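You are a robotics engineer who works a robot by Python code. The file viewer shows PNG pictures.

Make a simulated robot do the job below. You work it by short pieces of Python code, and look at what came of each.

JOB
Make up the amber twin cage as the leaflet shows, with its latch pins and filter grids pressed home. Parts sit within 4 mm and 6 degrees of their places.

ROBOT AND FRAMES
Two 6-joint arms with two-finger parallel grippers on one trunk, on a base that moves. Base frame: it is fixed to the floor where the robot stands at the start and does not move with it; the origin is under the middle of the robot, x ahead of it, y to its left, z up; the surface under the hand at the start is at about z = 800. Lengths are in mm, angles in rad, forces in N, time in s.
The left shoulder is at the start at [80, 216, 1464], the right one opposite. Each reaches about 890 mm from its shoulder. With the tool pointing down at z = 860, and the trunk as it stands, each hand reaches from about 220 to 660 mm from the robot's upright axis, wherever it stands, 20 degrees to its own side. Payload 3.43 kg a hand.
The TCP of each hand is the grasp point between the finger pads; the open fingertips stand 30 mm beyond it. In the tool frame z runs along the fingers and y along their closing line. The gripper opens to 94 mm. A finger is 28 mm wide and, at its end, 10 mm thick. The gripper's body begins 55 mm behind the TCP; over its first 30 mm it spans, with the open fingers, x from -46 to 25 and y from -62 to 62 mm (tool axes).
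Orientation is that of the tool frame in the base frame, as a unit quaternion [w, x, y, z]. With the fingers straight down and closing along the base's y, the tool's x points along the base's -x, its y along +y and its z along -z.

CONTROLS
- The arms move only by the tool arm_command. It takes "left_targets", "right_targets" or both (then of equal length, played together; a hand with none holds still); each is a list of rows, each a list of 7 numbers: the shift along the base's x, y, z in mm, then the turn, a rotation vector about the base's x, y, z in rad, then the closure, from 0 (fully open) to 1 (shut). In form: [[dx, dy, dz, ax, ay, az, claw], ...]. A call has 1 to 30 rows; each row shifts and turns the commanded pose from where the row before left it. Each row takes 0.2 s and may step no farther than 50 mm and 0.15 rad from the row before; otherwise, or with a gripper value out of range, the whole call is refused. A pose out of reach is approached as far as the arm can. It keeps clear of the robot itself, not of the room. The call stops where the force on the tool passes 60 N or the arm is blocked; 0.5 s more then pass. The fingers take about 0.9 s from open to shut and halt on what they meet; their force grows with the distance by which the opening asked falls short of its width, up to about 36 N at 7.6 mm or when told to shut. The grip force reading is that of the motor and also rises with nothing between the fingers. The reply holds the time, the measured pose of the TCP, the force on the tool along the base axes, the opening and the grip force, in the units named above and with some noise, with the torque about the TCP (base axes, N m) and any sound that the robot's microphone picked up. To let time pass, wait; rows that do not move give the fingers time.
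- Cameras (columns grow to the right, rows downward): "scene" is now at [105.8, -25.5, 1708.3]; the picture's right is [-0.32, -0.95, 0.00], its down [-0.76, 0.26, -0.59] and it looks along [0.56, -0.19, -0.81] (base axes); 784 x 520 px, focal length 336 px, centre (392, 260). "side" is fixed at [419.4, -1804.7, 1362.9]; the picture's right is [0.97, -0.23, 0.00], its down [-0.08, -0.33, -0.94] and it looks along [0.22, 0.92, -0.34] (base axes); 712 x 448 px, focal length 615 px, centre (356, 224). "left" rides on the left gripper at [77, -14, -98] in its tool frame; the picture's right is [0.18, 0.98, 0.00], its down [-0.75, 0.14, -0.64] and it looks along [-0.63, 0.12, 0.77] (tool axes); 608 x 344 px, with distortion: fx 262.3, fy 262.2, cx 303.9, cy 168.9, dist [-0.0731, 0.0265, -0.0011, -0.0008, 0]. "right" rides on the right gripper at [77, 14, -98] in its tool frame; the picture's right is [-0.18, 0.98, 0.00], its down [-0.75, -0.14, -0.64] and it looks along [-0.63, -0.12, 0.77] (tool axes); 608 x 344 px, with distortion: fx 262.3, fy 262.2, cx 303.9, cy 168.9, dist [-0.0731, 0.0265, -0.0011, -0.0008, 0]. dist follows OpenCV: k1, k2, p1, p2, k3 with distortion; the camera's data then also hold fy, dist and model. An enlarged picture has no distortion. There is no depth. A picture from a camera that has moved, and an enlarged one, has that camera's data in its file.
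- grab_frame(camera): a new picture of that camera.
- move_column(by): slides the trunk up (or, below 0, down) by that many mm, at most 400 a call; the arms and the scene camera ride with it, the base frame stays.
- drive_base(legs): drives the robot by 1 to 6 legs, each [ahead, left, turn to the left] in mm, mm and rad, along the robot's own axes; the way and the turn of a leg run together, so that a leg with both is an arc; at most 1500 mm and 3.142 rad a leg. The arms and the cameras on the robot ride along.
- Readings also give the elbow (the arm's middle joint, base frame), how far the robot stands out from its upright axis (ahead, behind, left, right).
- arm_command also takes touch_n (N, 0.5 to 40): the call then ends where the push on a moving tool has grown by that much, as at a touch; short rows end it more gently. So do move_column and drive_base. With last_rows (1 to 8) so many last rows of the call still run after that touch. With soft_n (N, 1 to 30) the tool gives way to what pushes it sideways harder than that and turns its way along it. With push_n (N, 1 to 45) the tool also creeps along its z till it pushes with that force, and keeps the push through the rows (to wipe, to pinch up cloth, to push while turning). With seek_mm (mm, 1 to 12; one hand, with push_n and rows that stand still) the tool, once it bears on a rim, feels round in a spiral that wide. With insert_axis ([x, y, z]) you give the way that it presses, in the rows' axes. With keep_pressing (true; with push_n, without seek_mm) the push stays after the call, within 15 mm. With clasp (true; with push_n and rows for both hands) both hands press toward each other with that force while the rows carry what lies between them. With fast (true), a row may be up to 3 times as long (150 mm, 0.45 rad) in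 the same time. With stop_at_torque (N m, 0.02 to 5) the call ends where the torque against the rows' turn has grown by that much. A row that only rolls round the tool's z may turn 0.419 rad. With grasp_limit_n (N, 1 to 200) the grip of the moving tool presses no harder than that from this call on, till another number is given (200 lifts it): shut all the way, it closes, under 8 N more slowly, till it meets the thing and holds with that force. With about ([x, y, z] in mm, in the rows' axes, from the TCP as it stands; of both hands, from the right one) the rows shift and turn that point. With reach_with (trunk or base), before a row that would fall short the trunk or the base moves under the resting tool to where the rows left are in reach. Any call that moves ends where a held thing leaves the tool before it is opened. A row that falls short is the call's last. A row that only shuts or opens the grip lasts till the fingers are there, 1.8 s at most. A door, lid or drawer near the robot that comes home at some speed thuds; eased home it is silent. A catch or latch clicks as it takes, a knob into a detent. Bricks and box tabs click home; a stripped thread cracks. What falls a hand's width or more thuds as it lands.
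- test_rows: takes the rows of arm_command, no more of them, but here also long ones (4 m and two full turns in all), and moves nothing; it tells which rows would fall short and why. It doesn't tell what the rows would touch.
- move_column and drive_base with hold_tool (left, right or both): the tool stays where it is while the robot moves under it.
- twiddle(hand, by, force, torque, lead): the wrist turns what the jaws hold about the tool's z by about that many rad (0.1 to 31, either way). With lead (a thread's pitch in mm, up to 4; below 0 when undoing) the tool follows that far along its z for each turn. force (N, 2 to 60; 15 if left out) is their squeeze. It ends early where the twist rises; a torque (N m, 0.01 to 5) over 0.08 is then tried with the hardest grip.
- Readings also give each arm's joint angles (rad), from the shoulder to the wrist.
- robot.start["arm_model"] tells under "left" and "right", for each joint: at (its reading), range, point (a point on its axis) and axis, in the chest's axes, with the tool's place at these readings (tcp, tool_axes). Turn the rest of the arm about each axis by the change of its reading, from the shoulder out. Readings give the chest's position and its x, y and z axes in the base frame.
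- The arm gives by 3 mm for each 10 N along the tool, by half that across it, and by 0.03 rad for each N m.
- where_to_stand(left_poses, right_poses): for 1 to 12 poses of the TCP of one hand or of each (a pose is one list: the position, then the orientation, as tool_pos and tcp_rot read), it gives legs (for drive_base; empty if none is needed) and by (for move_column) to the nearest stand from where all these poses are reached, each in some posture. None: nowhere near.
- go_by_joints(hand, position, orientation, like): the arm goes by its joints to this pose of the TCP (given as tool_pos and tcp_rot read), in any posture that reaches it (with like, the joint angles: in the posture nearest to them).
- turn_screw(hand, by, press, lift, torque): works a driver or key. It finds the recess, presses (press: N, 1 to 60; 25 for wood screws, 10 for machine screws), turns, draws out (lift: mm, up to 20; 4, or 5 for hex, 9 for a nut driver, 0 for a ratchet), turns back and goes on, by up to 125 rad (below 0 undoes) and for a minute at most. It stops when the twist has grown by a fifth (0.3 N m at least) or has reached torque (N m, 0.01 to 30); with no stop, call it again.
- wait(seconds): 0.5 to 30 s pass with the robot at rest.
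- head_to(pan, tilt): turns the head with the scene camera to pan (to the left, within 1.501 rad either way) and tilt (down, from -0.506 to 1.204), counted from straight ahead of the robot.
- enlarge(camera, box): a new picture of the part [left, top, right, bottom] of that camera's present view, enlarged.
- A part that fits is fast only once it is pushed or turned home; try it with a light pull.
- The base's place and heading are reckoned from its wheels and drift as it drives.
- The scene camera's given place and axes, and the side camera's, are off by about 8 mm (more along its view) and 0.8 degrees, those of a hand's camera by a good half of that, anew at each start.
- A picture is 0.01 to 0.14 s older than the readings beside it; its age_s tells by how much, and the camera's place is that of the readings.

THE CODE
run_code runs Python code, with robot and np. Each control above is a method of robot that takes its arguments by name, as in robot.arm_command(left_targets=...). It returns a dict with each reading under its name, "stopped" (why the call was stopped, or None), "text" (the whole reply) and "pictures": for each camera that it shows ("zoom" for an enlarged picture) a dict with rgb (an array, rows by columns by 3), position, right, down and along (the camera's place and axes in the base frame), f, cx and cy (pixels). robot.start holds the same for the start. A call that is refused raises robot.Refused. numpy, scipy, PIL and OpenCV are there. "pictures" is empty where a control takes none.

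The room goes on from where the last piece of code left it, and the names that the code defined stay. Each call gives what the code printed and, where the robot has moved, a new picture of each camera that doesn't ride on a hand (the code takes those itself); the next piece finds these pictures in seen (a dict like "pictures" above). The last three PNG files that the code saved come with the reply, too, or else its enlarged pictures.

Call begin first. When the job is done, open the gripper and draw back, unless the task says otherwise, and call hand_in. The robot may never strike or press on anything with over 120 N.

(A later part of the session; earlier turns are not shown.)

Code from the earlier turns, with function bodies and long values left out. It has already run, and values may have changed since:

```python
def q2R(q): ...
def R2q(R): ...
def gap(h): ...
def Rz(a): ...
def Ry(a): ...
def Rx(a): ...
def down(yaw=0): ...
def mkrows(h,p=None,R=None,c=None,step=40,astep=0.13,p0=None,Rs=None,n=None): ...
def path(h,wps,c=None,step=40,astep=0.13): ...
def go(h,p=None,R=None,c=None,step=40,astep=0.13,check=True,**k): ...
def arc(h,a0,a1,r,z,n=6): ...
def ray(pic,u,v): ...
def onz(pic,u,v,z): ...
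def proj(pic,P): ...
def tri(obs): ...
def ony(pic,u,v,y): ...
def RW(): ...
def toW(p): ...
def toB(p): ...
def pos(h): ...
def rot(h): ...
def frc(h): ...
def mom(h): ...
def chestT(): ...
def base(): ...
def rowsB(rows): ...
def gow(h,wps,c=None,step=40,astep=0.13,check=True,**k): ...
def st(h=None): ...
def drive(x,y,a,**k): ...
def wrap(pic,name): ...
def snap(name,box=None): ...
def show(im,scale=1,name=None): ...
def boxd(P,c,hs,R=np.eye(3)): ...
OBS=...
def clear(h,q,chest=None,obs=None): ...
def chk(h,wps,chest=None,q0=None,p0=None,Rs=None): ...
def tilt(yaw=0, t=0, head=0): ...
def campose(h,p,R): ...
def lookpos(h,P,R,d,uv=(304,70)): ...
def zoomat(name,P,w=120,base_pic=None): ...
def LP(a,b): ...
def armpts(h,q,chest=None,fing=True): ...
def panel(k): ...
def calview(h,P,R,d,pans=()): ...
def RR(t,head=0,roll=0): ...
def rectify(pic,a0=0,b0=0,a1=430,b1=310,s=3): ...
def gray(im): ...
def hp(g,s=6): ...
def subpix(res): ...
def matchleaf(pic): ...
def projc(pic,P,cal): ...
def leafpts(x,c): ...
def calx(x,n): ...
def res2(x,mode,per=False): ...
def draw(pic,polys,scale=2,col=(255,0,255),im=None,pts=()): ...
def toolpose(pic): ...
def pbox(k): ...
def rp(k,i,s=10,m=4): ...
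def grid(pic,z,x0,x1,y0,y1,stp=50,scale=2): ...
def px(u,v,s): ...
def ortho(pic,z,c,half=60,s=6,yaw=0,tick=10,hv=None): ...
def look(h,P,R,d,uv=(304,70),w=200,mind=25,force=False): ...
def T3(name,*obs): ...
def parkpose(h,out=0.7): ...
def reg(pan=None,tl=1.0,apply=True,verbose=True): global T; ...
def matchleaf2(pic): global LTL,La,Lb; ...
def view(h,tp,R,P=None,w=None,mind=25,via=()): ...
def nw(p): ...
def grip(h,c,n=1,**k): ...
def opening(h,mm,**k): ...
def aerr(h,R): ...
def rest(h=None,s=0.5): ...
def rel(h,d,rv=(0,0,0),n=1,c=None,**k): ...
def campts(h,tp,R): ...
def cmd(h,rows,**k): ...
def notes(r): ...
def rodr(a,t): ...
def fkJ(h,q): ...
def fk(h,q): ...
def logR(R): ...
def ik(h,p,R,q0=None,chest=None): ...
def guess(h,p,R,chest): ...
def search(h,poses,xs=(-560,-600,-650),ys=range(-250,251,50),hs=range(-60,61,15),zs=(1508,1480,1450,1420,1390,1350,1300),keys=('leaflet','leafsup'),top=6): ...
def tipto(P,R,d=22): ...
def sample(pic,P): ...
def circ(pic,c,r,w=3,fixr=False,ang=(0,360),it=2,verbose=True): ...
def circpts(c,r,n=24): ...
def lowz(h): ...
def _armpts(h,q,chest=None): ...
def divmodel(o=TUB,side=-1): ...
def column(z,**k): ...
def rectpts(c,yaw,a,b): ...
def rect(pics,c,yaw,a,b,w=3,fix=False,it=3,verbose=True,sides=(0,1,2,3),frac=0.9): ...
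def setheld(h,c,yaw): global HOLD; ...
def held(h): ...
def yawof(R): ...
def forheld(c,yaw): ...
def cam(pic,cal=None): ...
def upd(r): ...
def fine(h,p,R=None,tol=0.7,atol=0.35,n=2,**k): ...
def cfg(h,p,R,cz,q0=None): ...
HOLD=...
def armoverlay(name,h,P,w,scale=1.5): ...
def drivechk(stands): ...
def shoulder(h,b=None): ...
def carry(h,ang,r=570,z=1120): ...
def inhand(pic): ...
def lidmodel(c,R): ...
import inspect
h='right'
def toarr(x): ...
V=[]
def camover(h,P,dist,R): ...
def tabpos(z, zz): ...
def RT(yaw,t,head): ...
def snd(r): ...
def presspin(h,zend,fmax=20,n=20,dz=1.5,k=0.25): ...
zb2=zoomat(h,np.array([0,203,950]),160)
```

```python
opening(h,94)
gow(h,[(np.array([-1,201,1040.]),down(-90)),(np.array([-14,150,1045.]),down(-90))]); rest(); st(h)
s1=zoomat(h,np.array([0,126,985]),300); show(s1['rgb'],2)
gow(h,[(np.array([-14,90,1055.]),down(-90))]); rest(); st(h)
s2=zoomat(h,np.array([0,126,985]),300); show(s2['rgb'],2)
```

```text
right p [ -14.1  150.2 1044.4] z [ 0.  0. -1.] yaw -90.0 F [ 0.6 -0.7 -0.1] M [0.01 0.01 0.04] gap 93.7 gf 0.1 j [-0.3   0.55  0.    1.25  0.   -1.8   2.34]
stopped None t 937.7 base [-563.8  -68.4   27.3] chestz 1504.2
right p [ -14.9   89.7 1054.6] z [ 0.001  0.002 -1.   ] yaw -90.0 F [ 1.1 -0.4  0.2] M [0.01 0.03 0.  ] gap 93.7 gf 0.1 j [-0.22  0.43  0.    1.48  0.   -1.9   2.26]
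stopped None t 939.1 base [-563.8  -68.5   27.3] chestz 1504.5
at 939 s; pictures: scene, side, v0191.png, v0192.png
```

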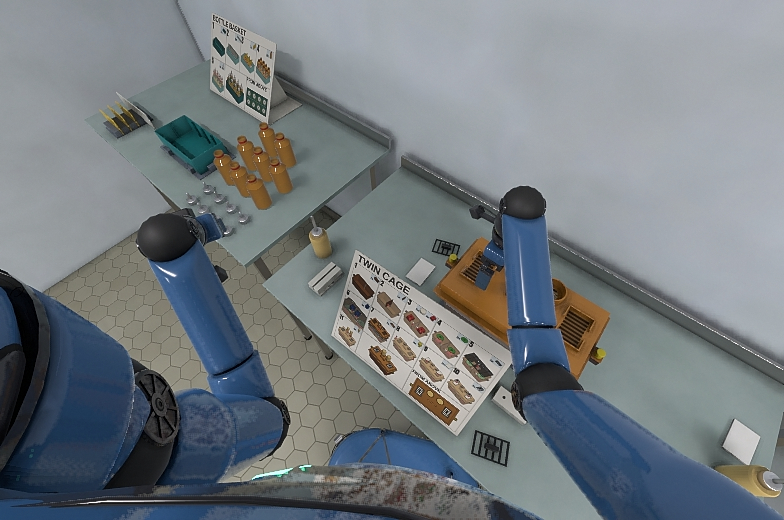

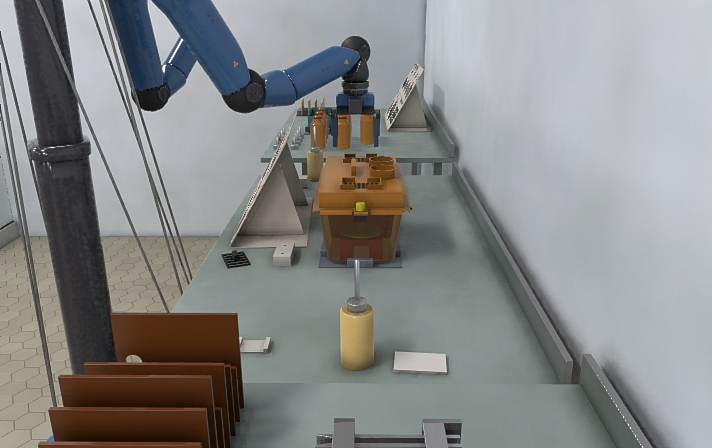

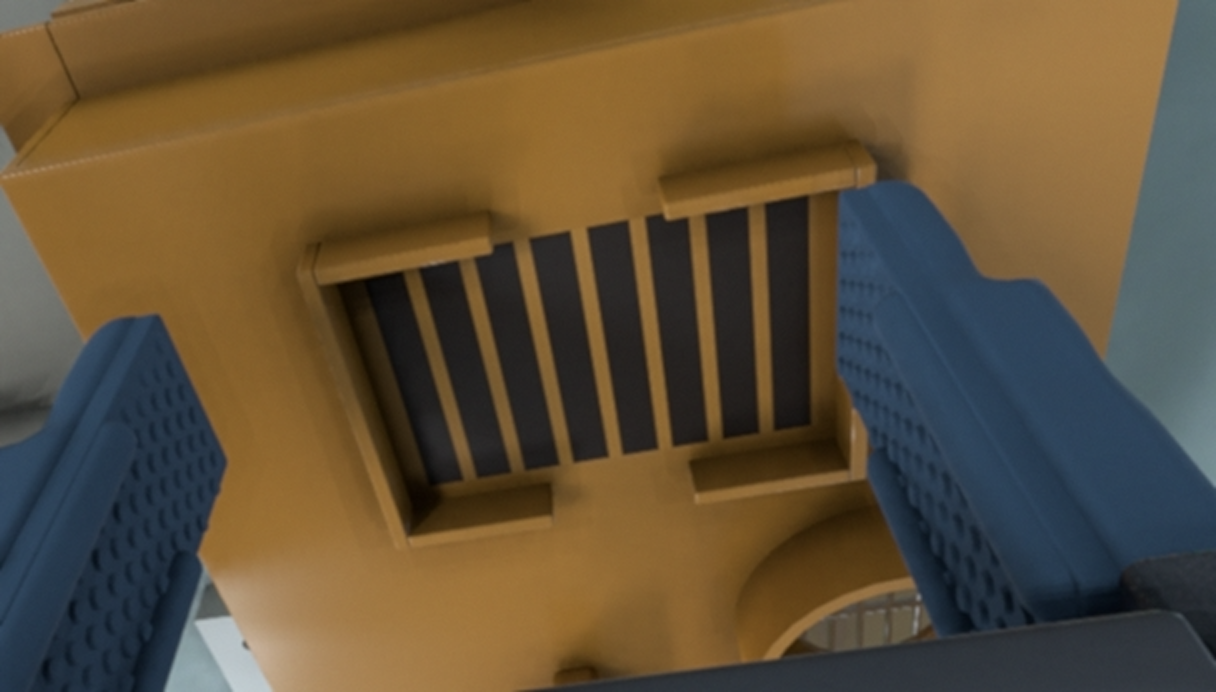

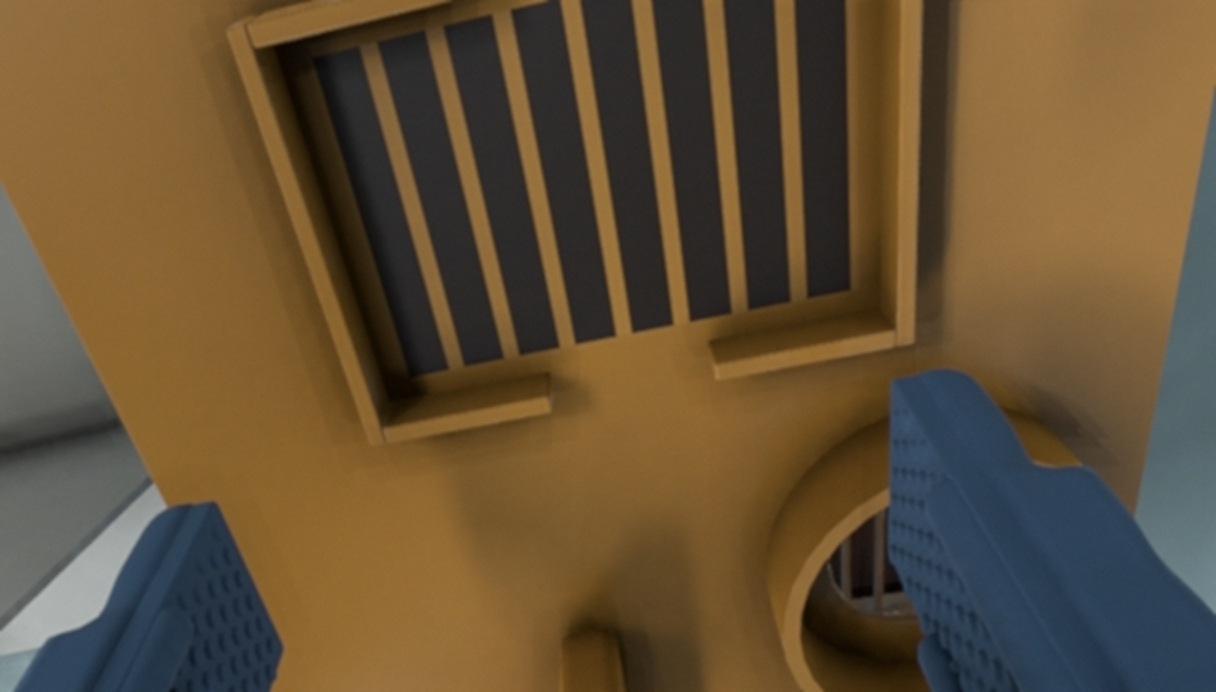

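```python
T3('gap a top outer',(s1,552,527,2),(s2,551,413,2))
T3('gap b top outer',(s1,696,503,2),(s2,717,380,2))
T3('gap a floor',(s1,551,484,2),(s2,549,374,2))
T3('gap b floor',(s1,691,461,2),(s2,709,341,2))
T3('corner near-inner',(s1,397,549,2),(s2,371,445,2))
T3('slot corner',(s1,430,485,2),(s2,412,377,2))
T3('slot corner2',(s1,811,424,2),(s2,852,290,2))
T3('corner near-outer',(s1,298,275,2),(s2,227,29,2))
show(ortho(s1,990.5,[0,124],half=55,s=8,tick=5))
show(ortho(s2,990.5,[0,124],half=55,s=8,tick=5))
```

```text
gap a top outer [-15.2  90.5 989.8] [0.1, 0.1]
gap b top outer [ 13.6  90.8 988.9] [0.19, 0.19]
gap a floor [-14.9  93.1 979.4] [0.34, 0.34]
gap b floor [ 13.9  93.8 979.3] [0.46, 0.46]
corner near-inner [-47.4  90.6 990. ] [0.19, 0.19]
slot corner [-39.6  96.7 978.4] [0.1, 0.1]
slot corner2 [ 38.5  97.5 977.8] [0.13, 0.13]
corner near-outer [-47.7 153.9 990.6] [0.26, 0.26]
at 939 s; pictures: v0193.png, v0194.png
```

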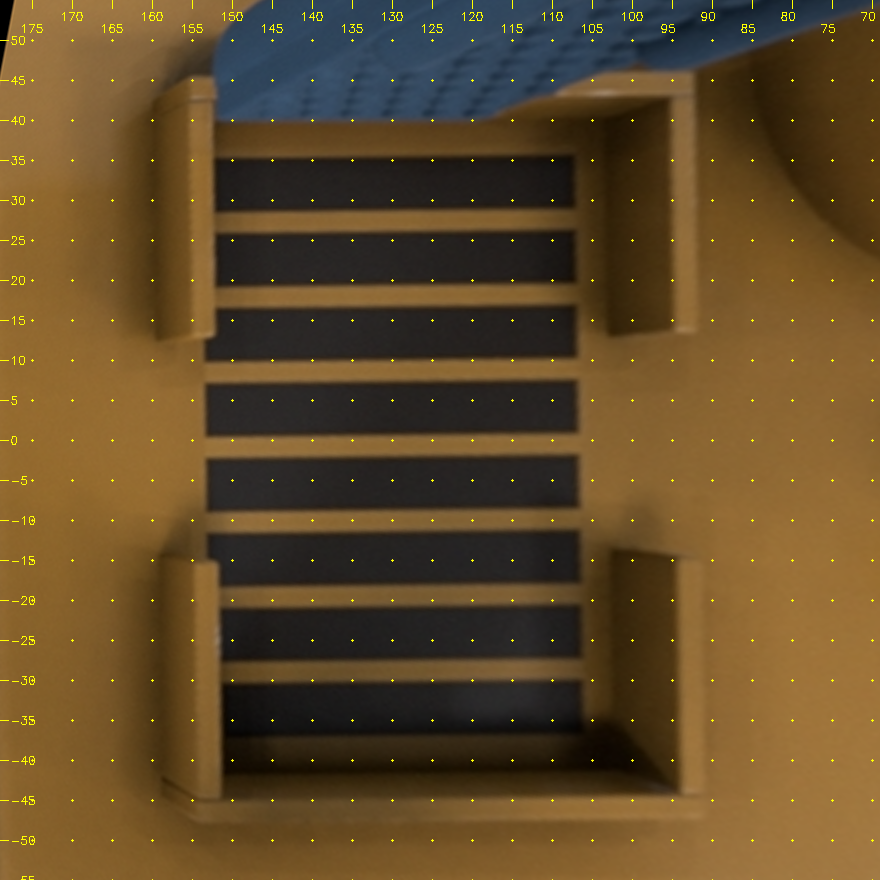

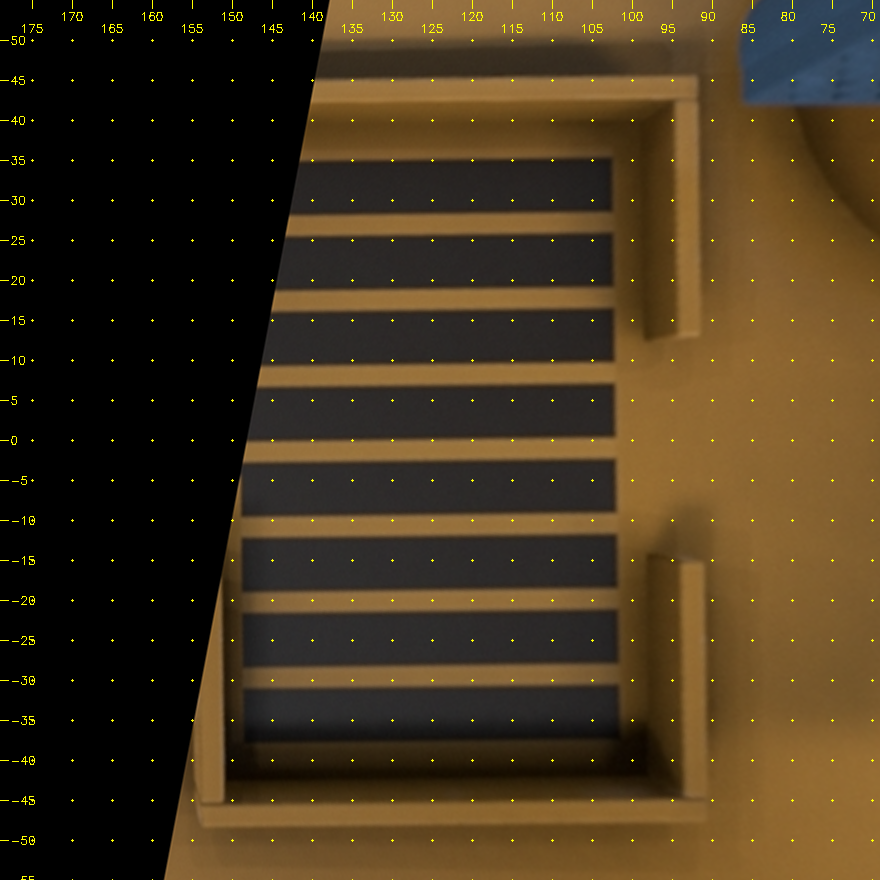

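```python
pa=V[0]
print([np.round(onz(pa,*px(u,v,2),804),1) for u,v in [(285,24),(372,11),(417,150),(341,161)]])
print(onz(V[1],*px(226,415,2),986), onz(V[2],*px(197,518,2),915))
print(OBS['botR'][0])
OBS['top']=([0,0,955],[106,192,35],np.eye(3)); OBS['rings']=([51,0,990],[32,76,16],np.eye(3))
import io,contextlib
def srch(*a,**k):
    with contextlib.redirect_stdout(io.StringIO()):
        return search(*a,**k)
PP=np.array([101,-583,831.5])
r_=srch('right',[(PP,down(176)),(PP+[0,0,80],down(176))],xs=(-555,-580),ys=(-200,-150,-100),hs=(-30,-15,0,15,30),keys=('leaflet','leafsup','botR','rack'))
print(r_[:10])
```

```text
[array([  56.7, -605.8,  804. ]), array([  61.7, -550.5,  804. ]), array([ 146.2, -558.5,  804. ]), array([ 142.3, -614.8,  804. ])]
[  -3.21348892 -575.33156599  986.        ] [ -12.70583584 -570.11766549  915.        ]
[  48.61621045 -615.77859177  900.        ]
[]
at 939 s; pictures: none, as the robot has not moved
```

```python
T3('cap top centre',(V[1],294,314,2),(V[2],194,524,2))
show(ortho(V[1],800,[30,-575],half=110,s=4,tick=20))
show(ortho(V[2],800,[30,-575],half=110,s=4,tick=20))
sd=snap('side',[320,245,460,385]); show(sd['rgb'],1.5)
```

```text
cap top centre [  -1.6 -582.6  910.5] [0.99, 0.99]
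at 939 s; pictures: v0195.png, v0196.png, v0197.png
```

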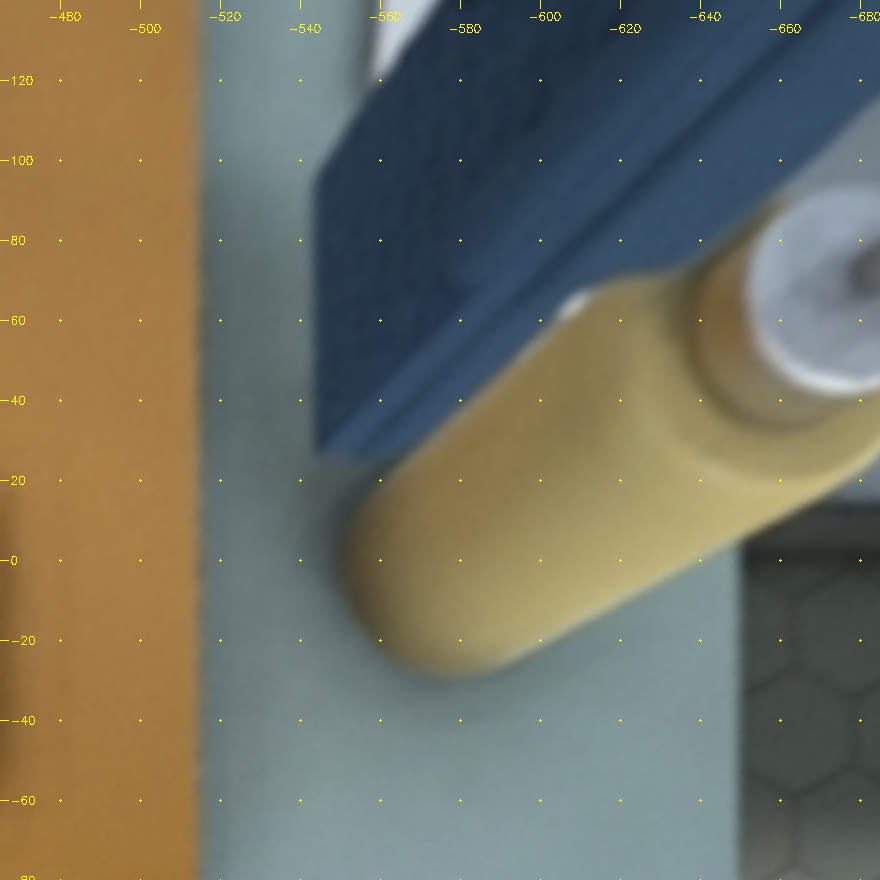

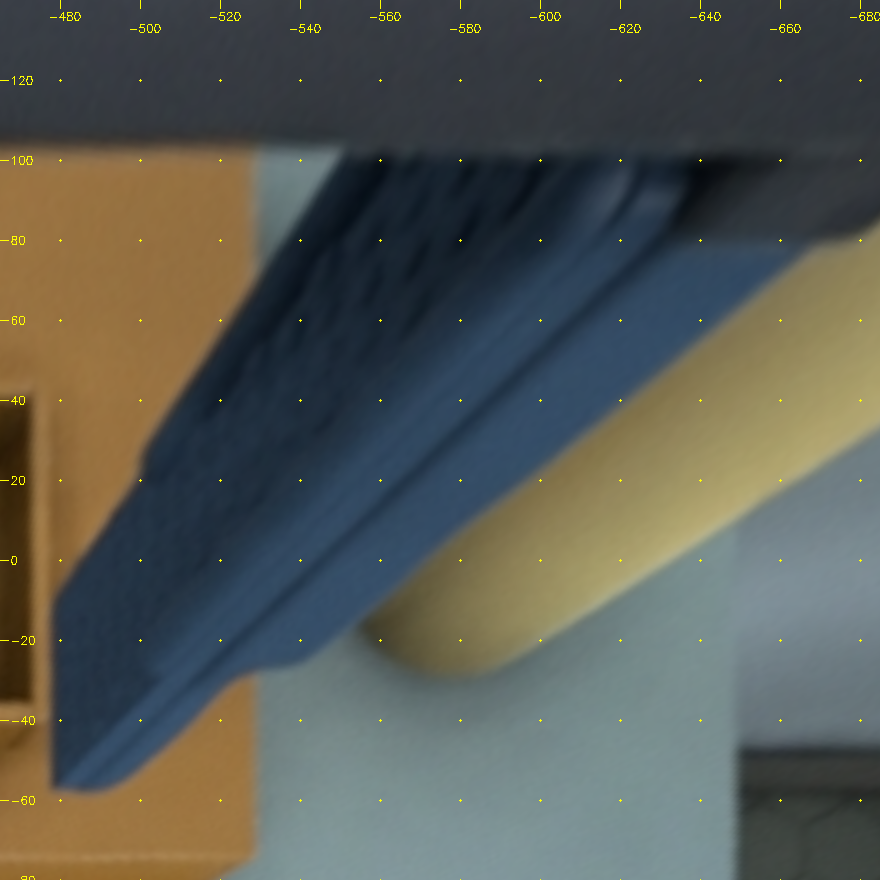

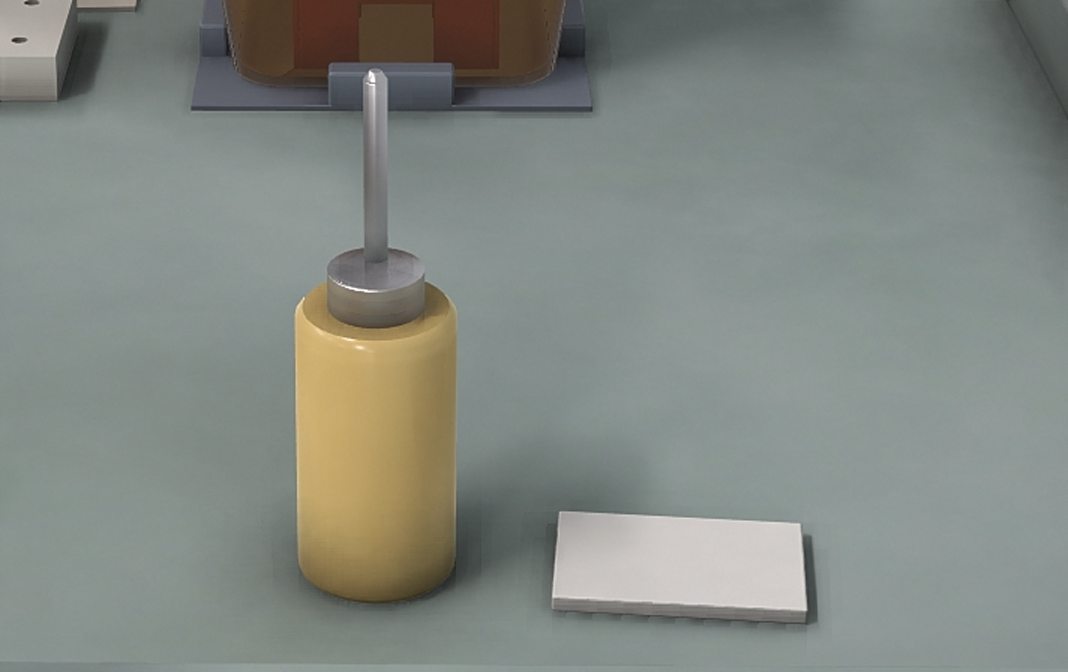

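```python
OBS['botR']=([-2,-578,857],[28,28,58],np.eye(3)); OBS['tubeR']=([-2,-578,950],[5,5,37],np.eye(3))
PP=np.array([101.7,-582.4,831.5])
for yaw in (176,-184):
    r_=srch('right',[(PP,down(yaw)),(PP+[0,0,80],down(yaw))],xs=(-555,-580),ys=(-200,-150,-100),hs=(-30,-15,0,15,30),keys=('leaflet','leafsup','botR','tubeR','rack'))
    print(r_[:10])
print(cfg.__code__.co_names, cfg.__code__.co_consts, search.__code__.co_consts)
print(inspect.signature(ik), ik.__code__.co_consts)
```

```text
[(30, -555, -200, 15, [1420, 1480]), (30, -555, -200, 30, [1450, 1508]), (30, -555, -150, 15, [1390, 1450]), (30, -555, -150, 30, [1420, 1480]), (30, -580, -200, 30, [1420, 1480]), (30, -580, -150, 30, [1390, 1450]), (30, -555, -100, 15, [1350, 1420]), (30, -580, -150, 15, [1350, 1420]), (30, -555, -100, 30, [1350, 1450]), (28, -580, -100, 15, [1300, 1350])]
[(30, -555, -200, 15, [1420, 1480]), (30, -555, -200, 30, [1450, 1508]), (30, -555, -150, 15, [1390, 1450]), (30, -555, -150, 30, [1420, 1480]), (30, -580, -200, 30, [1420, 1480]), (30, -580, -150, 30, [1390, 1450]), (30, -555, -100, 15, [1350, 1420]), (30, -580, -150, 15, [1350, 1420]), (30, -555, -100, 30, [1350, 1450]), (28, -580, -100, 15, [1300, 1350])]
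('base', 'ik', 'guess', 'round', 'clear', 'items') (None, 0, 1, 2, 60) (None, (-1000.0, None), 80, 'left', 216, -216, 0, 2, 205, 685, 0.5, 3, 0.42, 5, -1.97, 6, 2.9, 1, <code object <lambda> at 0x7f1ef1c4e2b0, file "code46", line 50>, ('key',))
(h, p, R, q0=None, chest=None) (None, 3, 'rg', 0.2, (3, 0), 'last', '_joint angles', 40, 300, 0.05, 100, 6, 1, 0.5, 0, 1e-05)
at 939 s; pictures: none, as the robot has not moved
```

```python
pp,RRp=parkpose(h)
w=[(np.array([20,40,1075.]),down(-70)),(np.array([90,-80,1110.]),tilt(-30,15,10)),(pp,RRp)]
print(chk(h,w)); gow(h,w)
print(drivechk([(-557,-195,25)]))
drive(-557,-195,25); reg(); st(h)
for cz in (1505,1470,1450,1430): print(cz,[cfg(h,p,down(176),cz) for p in (PP,PP+[0,0,80])])
```

```text
(0.0, {'top': 39, 'rings': 24}, array([ 0.7 ,  0.05,  0.  ,  2.25, -0.  , -1.55,  0.  ]))
{}
drove [-563.5 -196.3   24.5] None
reg n 192 shift [-0.12 -1.66  0.02] rms 0.13
right p [  41.3 -482.5 1179.4] z [ 0.654 -0.179 -0.735] yaw -15.4 F [0.1 0.8 1. ] M [ 0.   -0.01 -0.02] gap 93.7 gf 0.1 j [ 0.7   0.06  0.    2.25  0.   -1.56 -0.  ]
stopped None t 946.6 base [-563.5 -194.9   24.4] chestz 1504.9
1505 [(54.2, array([ 0.84,  0.77,  0.  ,  0.2 , -0.  , -0.96,  2.79]), {'table': 23, 'botR': 4, 'tubeR': 25}), (0.0, array([ 0.84,  0.7 ,  0.  ,  0.55, -0.  , -1.25,  2.79]), {'tubeR': 53})]
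1470 [(73.1, array([ 0.84,  0.71,  0.  ,  0.4 , -0.  , -1.09,  2.79]), {'table': 10, 'botR': 16, 'tubeR': 38}), (0.0, array([ 0.84,  0.62,  0.  ,  0.8 , -0.  , -1.43,  2.79]), {'tubeR': 53})]
1450 [(4.9, array([ 0.84,  0.89,  0.  ,  0.2 , -0.  , -0.97,  2.79]), {'table': 31}), (0.0, array([ 0.84,  0.6 ,  0.  ,  0.9 , -0.  , -1.51,  2.79]), {'tubeR': 53})]
1430 [(0.0, array([ 0.84,  0.72,  0.  ,  0.5 , -0.  , -1.22,  2.79]), {'table': 0, 'botR': 30, 'tubeR': 40}), (0.0, array([ 0.84,  0.59,  0.  ,  0.99, -0.  , -1.58,  2.79]), {'tubeR': 53})]
at 947 s; pictures: scene, side, 1630_zoom.png
```

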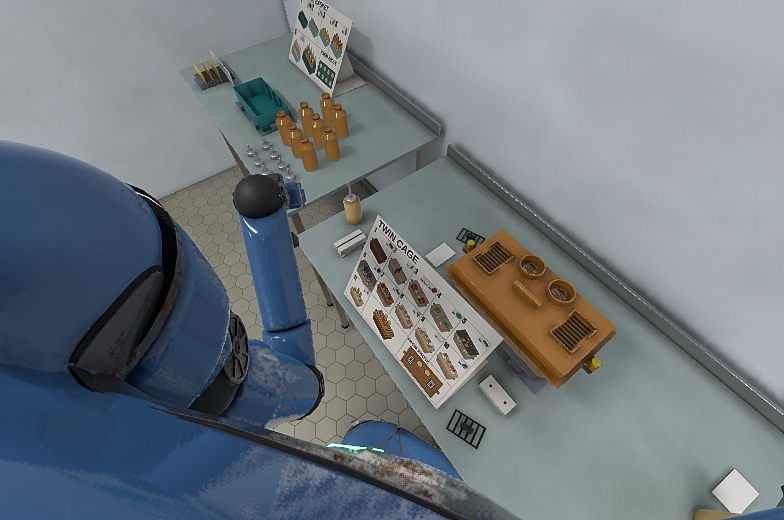

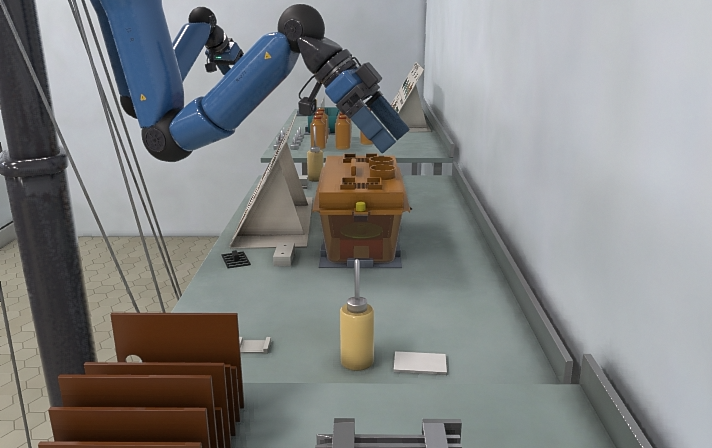

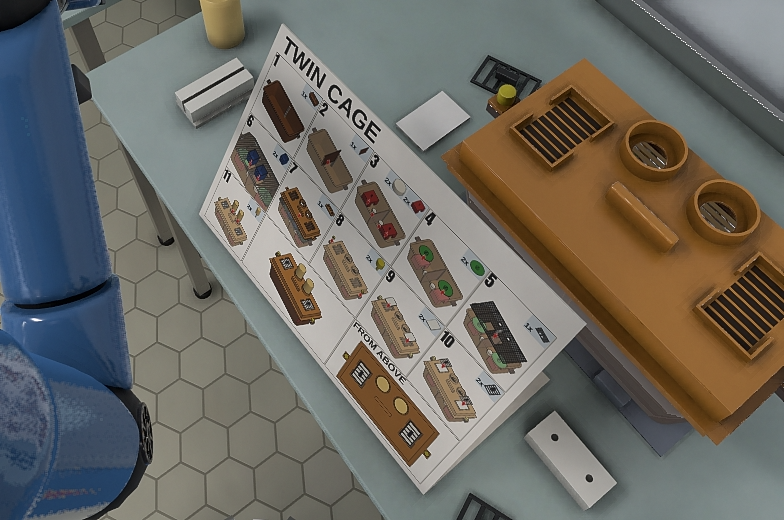

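```python
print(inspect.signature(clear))
w=[(np.array([100,-430,1080.]),down(-30)),(np.array([100,-430,1060.]),down(-110)),(np.array([102,-440,1050.]),down(-184))]
print(chk(h,w)); gow(h,w); st(h)
pl=pos('left'); print(pl, cfg('left',pl-[0,0,90],rot('left'),1415))
```

```text
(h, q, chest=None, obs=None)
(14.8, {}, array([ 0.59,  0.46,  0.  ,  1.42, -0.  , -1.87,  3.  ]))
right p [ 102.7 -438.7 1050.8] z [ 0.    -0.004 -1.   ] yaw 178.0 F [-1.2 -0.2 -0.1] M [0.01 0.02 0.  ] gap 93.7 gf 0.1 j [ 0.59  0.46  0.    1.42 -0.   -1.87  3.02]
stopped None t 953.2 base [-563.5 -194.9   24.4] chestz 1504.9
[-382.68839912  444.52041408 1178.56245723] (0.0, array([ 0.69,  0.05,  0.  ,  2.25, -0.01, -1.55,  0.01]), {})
at 953 s; pictures: scene, side
```

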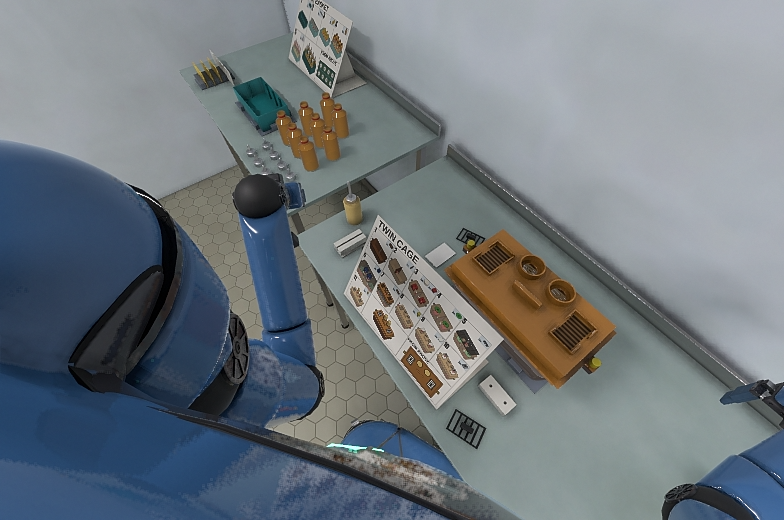

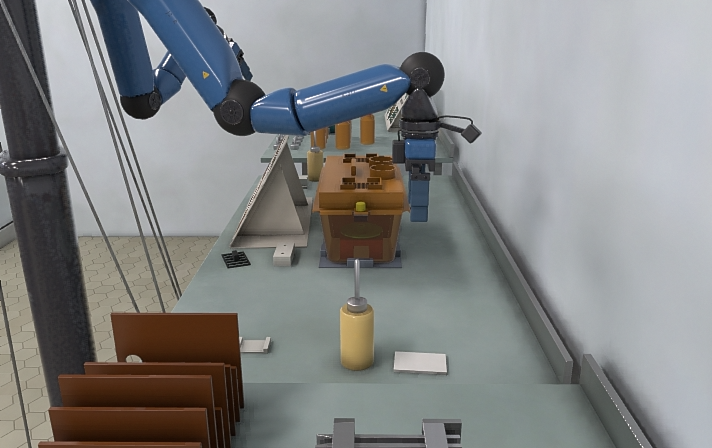

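```python
column(1420); st(h)
w=[(np.array([108,-520,975.]),down(-182)),(np.array([106,-582.4,965.]),down(-184)),(np.array([104,-582.4,885.]),down(-184))]
print(chk(h,w)); gow(h,w); rest(); st(h)
zp1=zoomat(h,np.array([101.7,-582.4,804]),300); show(zp1['rgb'],1.5)
res=rect([zp1],np.array([101.7,-582.4,804]),-5.5,42.5,27.5,w=3)
show(ortho(zp1,804,[101.7,-582.4],half=55,s=8,tick=5))
```

```text
right p [ 102.4 -439.4  966.4] z [ 0.    -0.004 -1.   ] yaw 178.1 F [ 0.3 -0.1  1.4] M [0.02 0.04 0.  ] gap 93.7 gf 0.0 j [ 0.59  0.46  0.    1.42 -0.   -1.87  3.01]
stopped None t 954.8 base [-563.5 -194.9   24.4] chestz 1421.0
(0.0, {'table': 53, 'botR': 45, 'tubeR': 55}, array([ 0.85,  0.6 ,  0.  ,  0.92,  0.  , -1.52,  2.79]))
right p [ 103.6 -582.9  883.5] z [ 0.001  0.006 -1.   ] yaw 176.3 F [ 0.4  0.2 -0.1] M [ 0.02 -0.05 -0.03] gap 93.7 gf 0.0 j [ 0.85  0.6   0.    0.92  0.01 -1.52  2.78]
stopped None t 957.3 base [-563.5 -194.9   24.4] chestz 1420.2
rect [ 101.16 -583.01  804.  ] yaw -4.95 size 86.4 56.1 inl 100 of 100
at 957 s; pictures: scene, side, v0198.png, v0199.png
```

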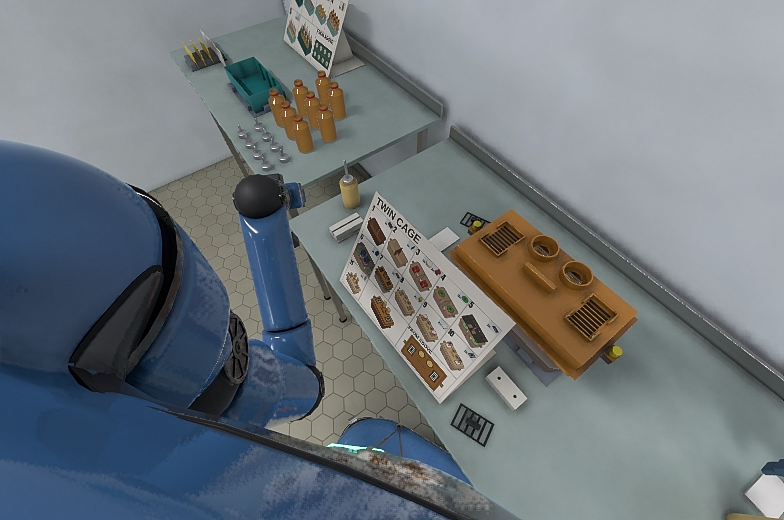

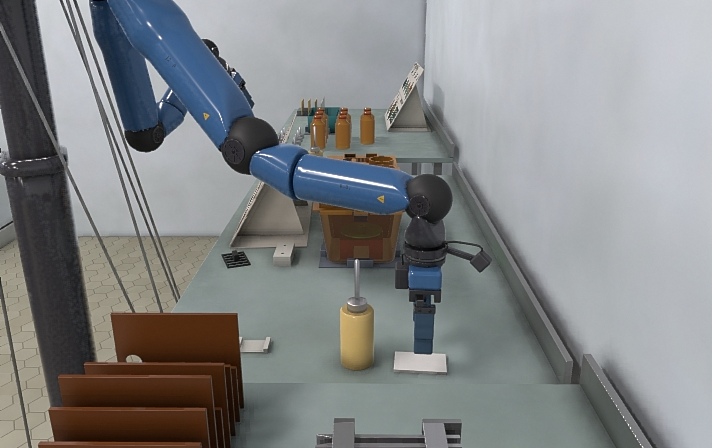

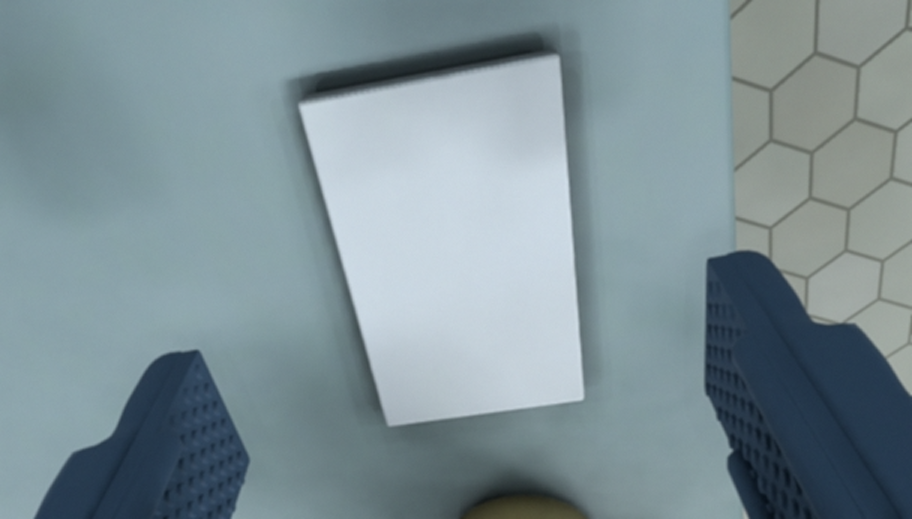

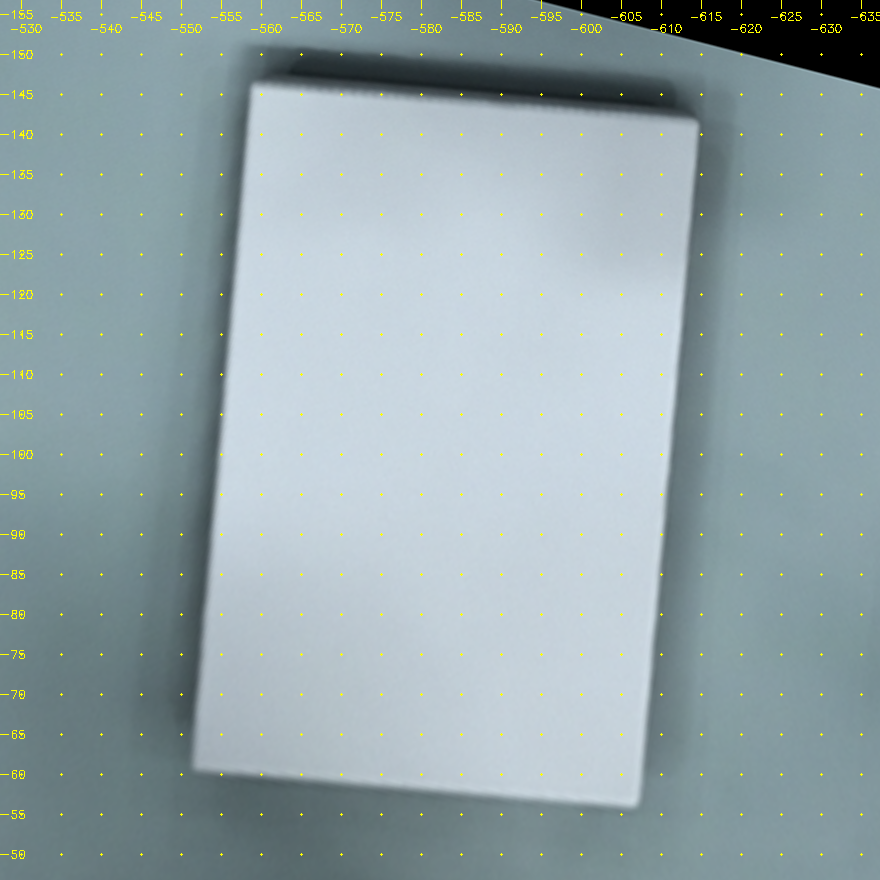

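```python
opening(h,68)
go(h,np.array([101.2,-582.2,845.]),down(-184.95)); rest(); st(h)
zp1=zoomat(h,np.array([101.7,-582.4,804]),330)
res=rect([zp1],np.array([101.2,-583,804.8]),-5,43,28,w=3)
c=res[0]; print('in tool',rot(h).T@(c-pos(h)), 'yaw tool', yawof(rot(h)))
zs3=snap('side',[375,320,465,385]); show(zs3['rgb'])
```

```text
right p [ 102.  -581.3  845.4] z [ 0.    -0.006 -1.   ] yaw 175.3 F [ 0.6 -0.1 -0.2] M [-0.03 -0.03  0.  ] gap 67.8 gf 0.1 j [ 0.85  0.62  0.    0.75 -0.   -1.37  2.81]
stopped None t 959.2 base [-563.5 -194.9   24.4] chestz 1420.4
rect [ 101.18 -583.04  804.8 ] yaw -4.97 size 86.9 56.3 inl 100 of 100
in tool [-0.6717264   1.59202448 40.56753256] yaw tool -4.669827832328358
at 959 s; pictures: scene, side, v0200.png
```

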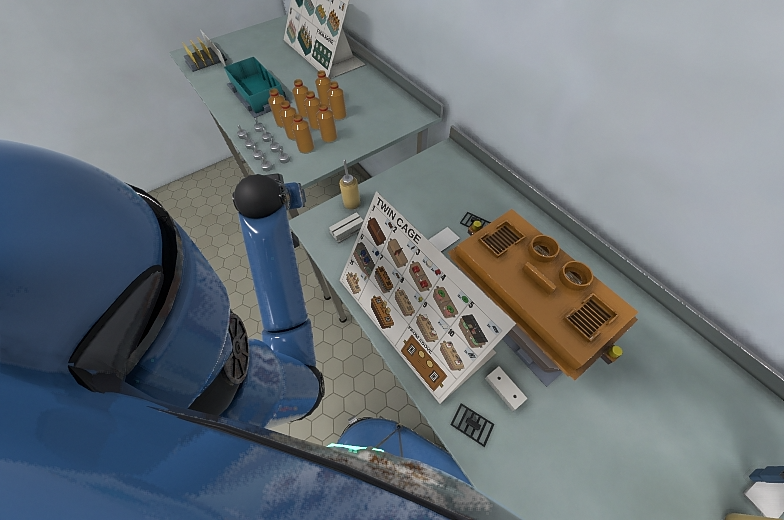

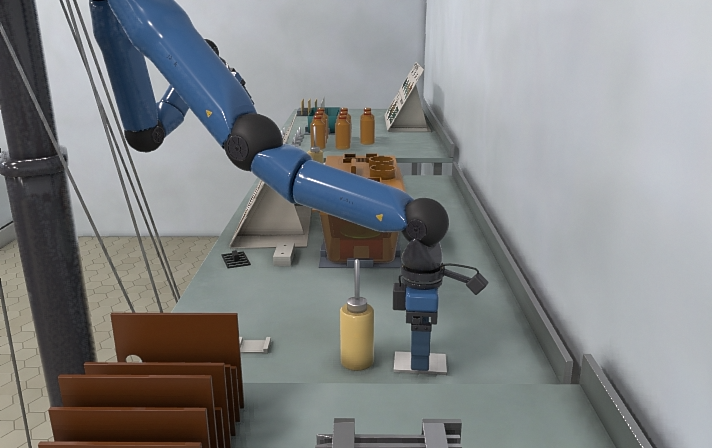

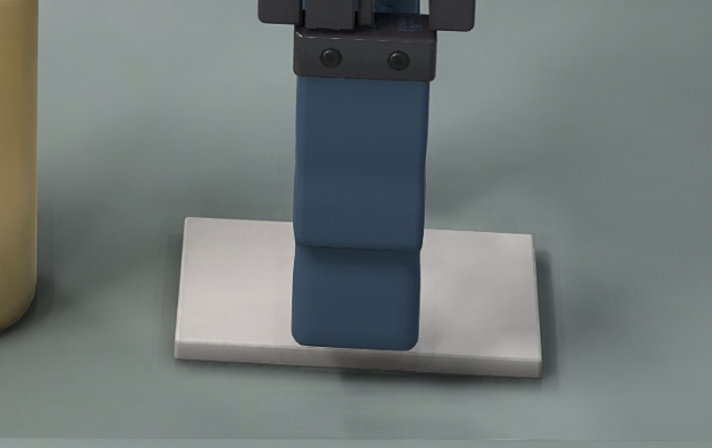

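```python
rel(h,[-0.6,-0.7,-9],rv=(0,0,-0.2))
r=rel(h,[0,0,-10],n=10,touch_n=2.5); rest(); st(h)
for i in range(4):
    if frc(h)[2]<1.0: break
    rel(h,[0,0,0.5]); rest(); st(h)
rel(h,[0,0,1.2]); rest(); st(h)
zs3=snap('side',[375,330,465,390]); show(zs3['rgb'])
```

```text
>> stopped in row 9 (right hand): the force on the tool changed by as much as was asked; 
right p [  99.9 -582.2  830.4] z [ 0.    -0.002 -1.   ] yaw 175.0 F [-0.5 -0.4  1. ] M [0.04 0.01 0.  ] gap 67.8 gf 0.0 j [ 0.85  0.66  0.    0.64 -0.   -1.3   2.81]
stopped None t 962.6 base [-563.5 -194.9   24.4] chestz 1420.0
right p [  99.9 -582.2  830.4] z [ 0.    -0.002 -1.   ] yaw 175.0 F [0.1 0.  0.5] M [0.02 0.04 0.03] gap 67.8 gf 0.1 j [ 0.85  0.66  0.    0.64 -0.   -1.3   2.81]
stopped None t 963.8 base [-563.5 -194.9   24.4] chestz 1420.0
right p [ 100.7 -581.4  831. ] z [ 0.    -0.004 -1.   ] yaw 174.9 F [-0.1 -0.   0.3] M [-0.03 -0.01  0.03] gap 67.8 gf 0.0 j [ 0.85  0.65  0.    0.65 -0.   -1.3   2.81]
stopped None t 964.8 base [-563.5 -194.9   24.4] chestz 1420.0
at 965 s; pictures: scene, side, v0201.png
```

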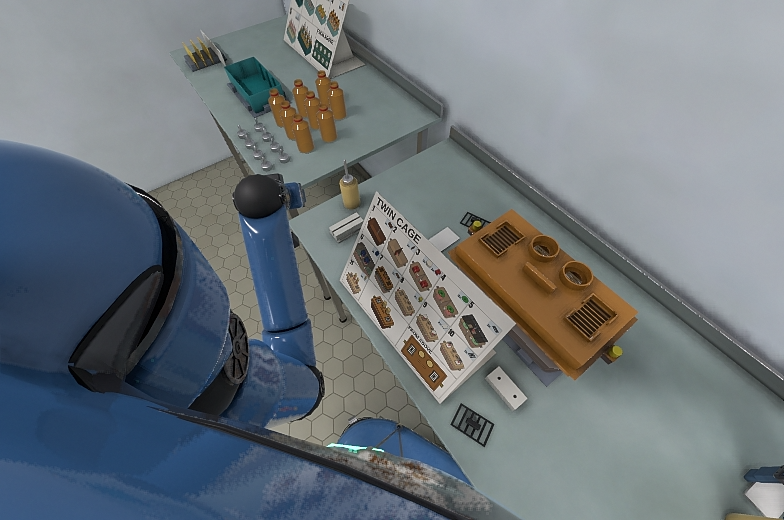

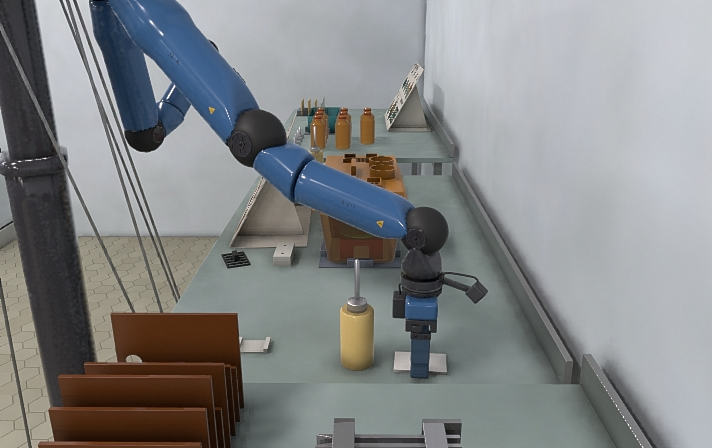

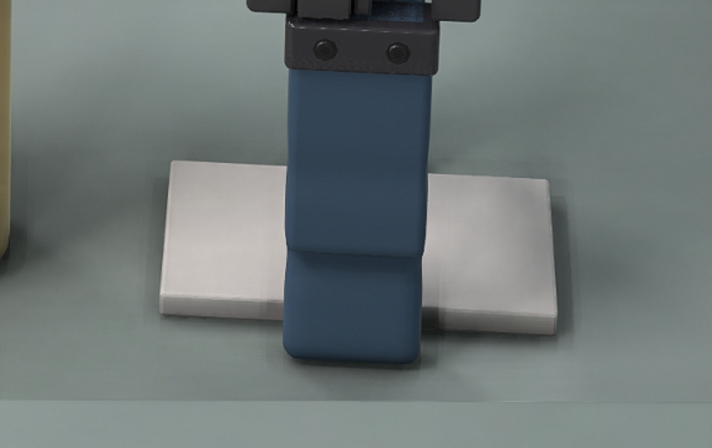

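```python
rel(h,[0.3,-0.3,0.7]); grip(h,1,grasp_limit_n=15); rest(); st(h)
zp1=zoomat(h,np.array([101.7,-582.4,804]),380)
res=rect([zp1],np.array([101.2,-583,805]),-5,43,28,w=3)
setheld(h,res[0]-[0,0,5],res[1])
rel(h,[0,0,25],n=2); rest(); st(h)
zs3=snap('side',[375,315,465,375]); show(zs3['rgb'])
c,Rh=held(h)
zp2=zoomat(h,c,380); show(zp2['rgb'],1.5)
res=rect([zp2],c+[0,0,5],-5,43,28,w=3); print(c)
```

```text
right p [ 100.1 -582.5  831.2] z [ 0.    -0.004 -1.   ] yaw 174.9 F [-0.   0.9  0.1] M [-0.    0.01 -0.02] gap 55.6 gf 12.1 j [ 0.85  0.66  0.    0.65 -0.   -1.3   2.81]
stopped None t 967.1 base [-563.5 -194.9   24.4] chestz 1420.0
rect [ 100.99 -583.47  805.  ] yaw -4.92 size 86.4 56.1 inl 100 of 100
held [ 0.99  0.71 31.19]
right p [ 101.3 -583.1  856.7] z [ 0.    -0.004 -1.   ] yaw 174.9 F [-0.3 -0.1  0.6] M [ 0.01 -0.03 -0.01] gap 55.6 gf 12.9 j [ 0.85  0.62  0.    0.8  -0.   -1.42  2.81]
stopped None t 968.4 base [-563.5 -194.9   24.4] chestz 1420.0
rect [ 102.71 -583.83  830.48] yaw -4.96 size 87.5 55.9 inl 98 of 100
[ 102.27896059 -583.98045915  825.47579364]
at 968 s; pictures: scene, side, v0202.png, v0203.png
```

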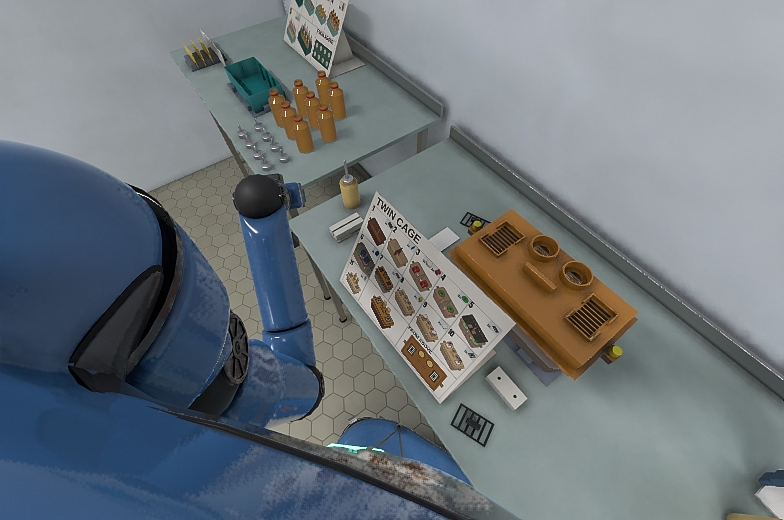

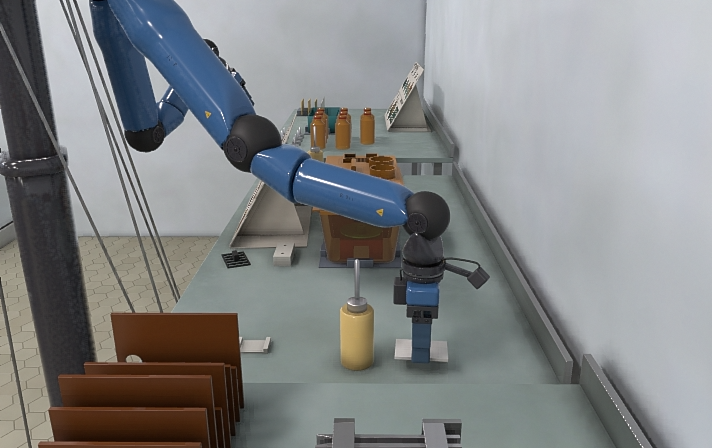

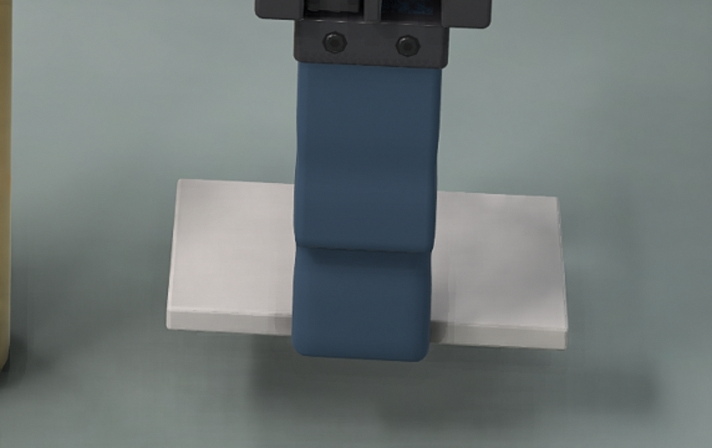

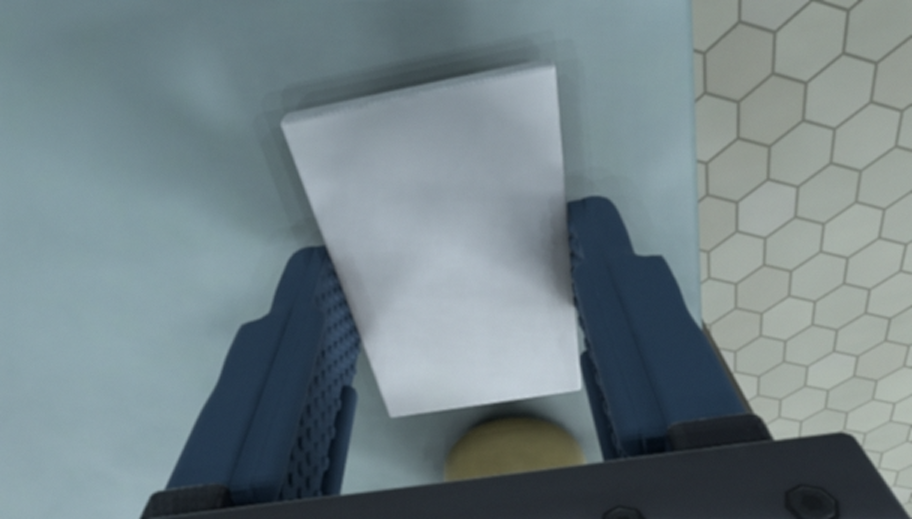

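```python
w=[(np.array([108,-582,930.]),down(-184)),(np.array([112,-500,950.]),down(-175)),(np.array([110,-420,960.]),down(-120))]
print(chk(h,w)); gow(h,w)
column(1505); st(h)
tp,R=forheld(np.array([0.5,-123,1010.]),0.5)
print(tp,np.round(R,2))
# choose camera toward the robot (yaw 0)
HOLD['R']=HOLD['R']@Rz(180) if abs(Rz(180)[0,0]+1)<1e-6 else HOLD['R']@Rz(np.pi)
tp,R=forheld(np.array([0.5,-123,1010.]),0.5)
print(tp,np.round(R,2))
w=[(np.array([90,-330,1050.]),down(-40)),(np.array([40,-230,1048.]),down(0)),(tp,R)]
print(chk(h,w))
```

```text
(0.0, {'table': 49, 'botR': 42, 'tubeR': 55}, array([ 0.55,  0.47,  0.  ,  1.37,  0.  , -1.85,  1.97]))
right p [ 109.3 -419.3 1043.2] z [-0.001  0.002 -1.   ] yaw -119.9 F [-0.3  0.3 -0.1] M [ 0.02 -0.01 -0.02] gap 55.6 gf 12.4 j [ 0.55  0.47  0.    1.38  0.   -1.85  1.98]
stopped None t 973.1 base [-563.5 -194.9   24.4] chestz 1505.2
[  -0.51634193 -122.16869049 1041.18846335] [[ 1.  0.  0.]
 [ 0. -1. -0.]
 [ 0.  0. -1.]]
[   1.51634193 -123.83130951 1041.18846335] [[-1. -0. -0.]
 [-0.  1.  0.]
 [ 0.  0. -1.]]
(0.0, {'top': 19, 'rings': 12}, array([-0.1 ,  0.33,  0.  ,  1.58,  0.  , -1.91,  0.52]))
at 973 s; pictures: scene, side
```

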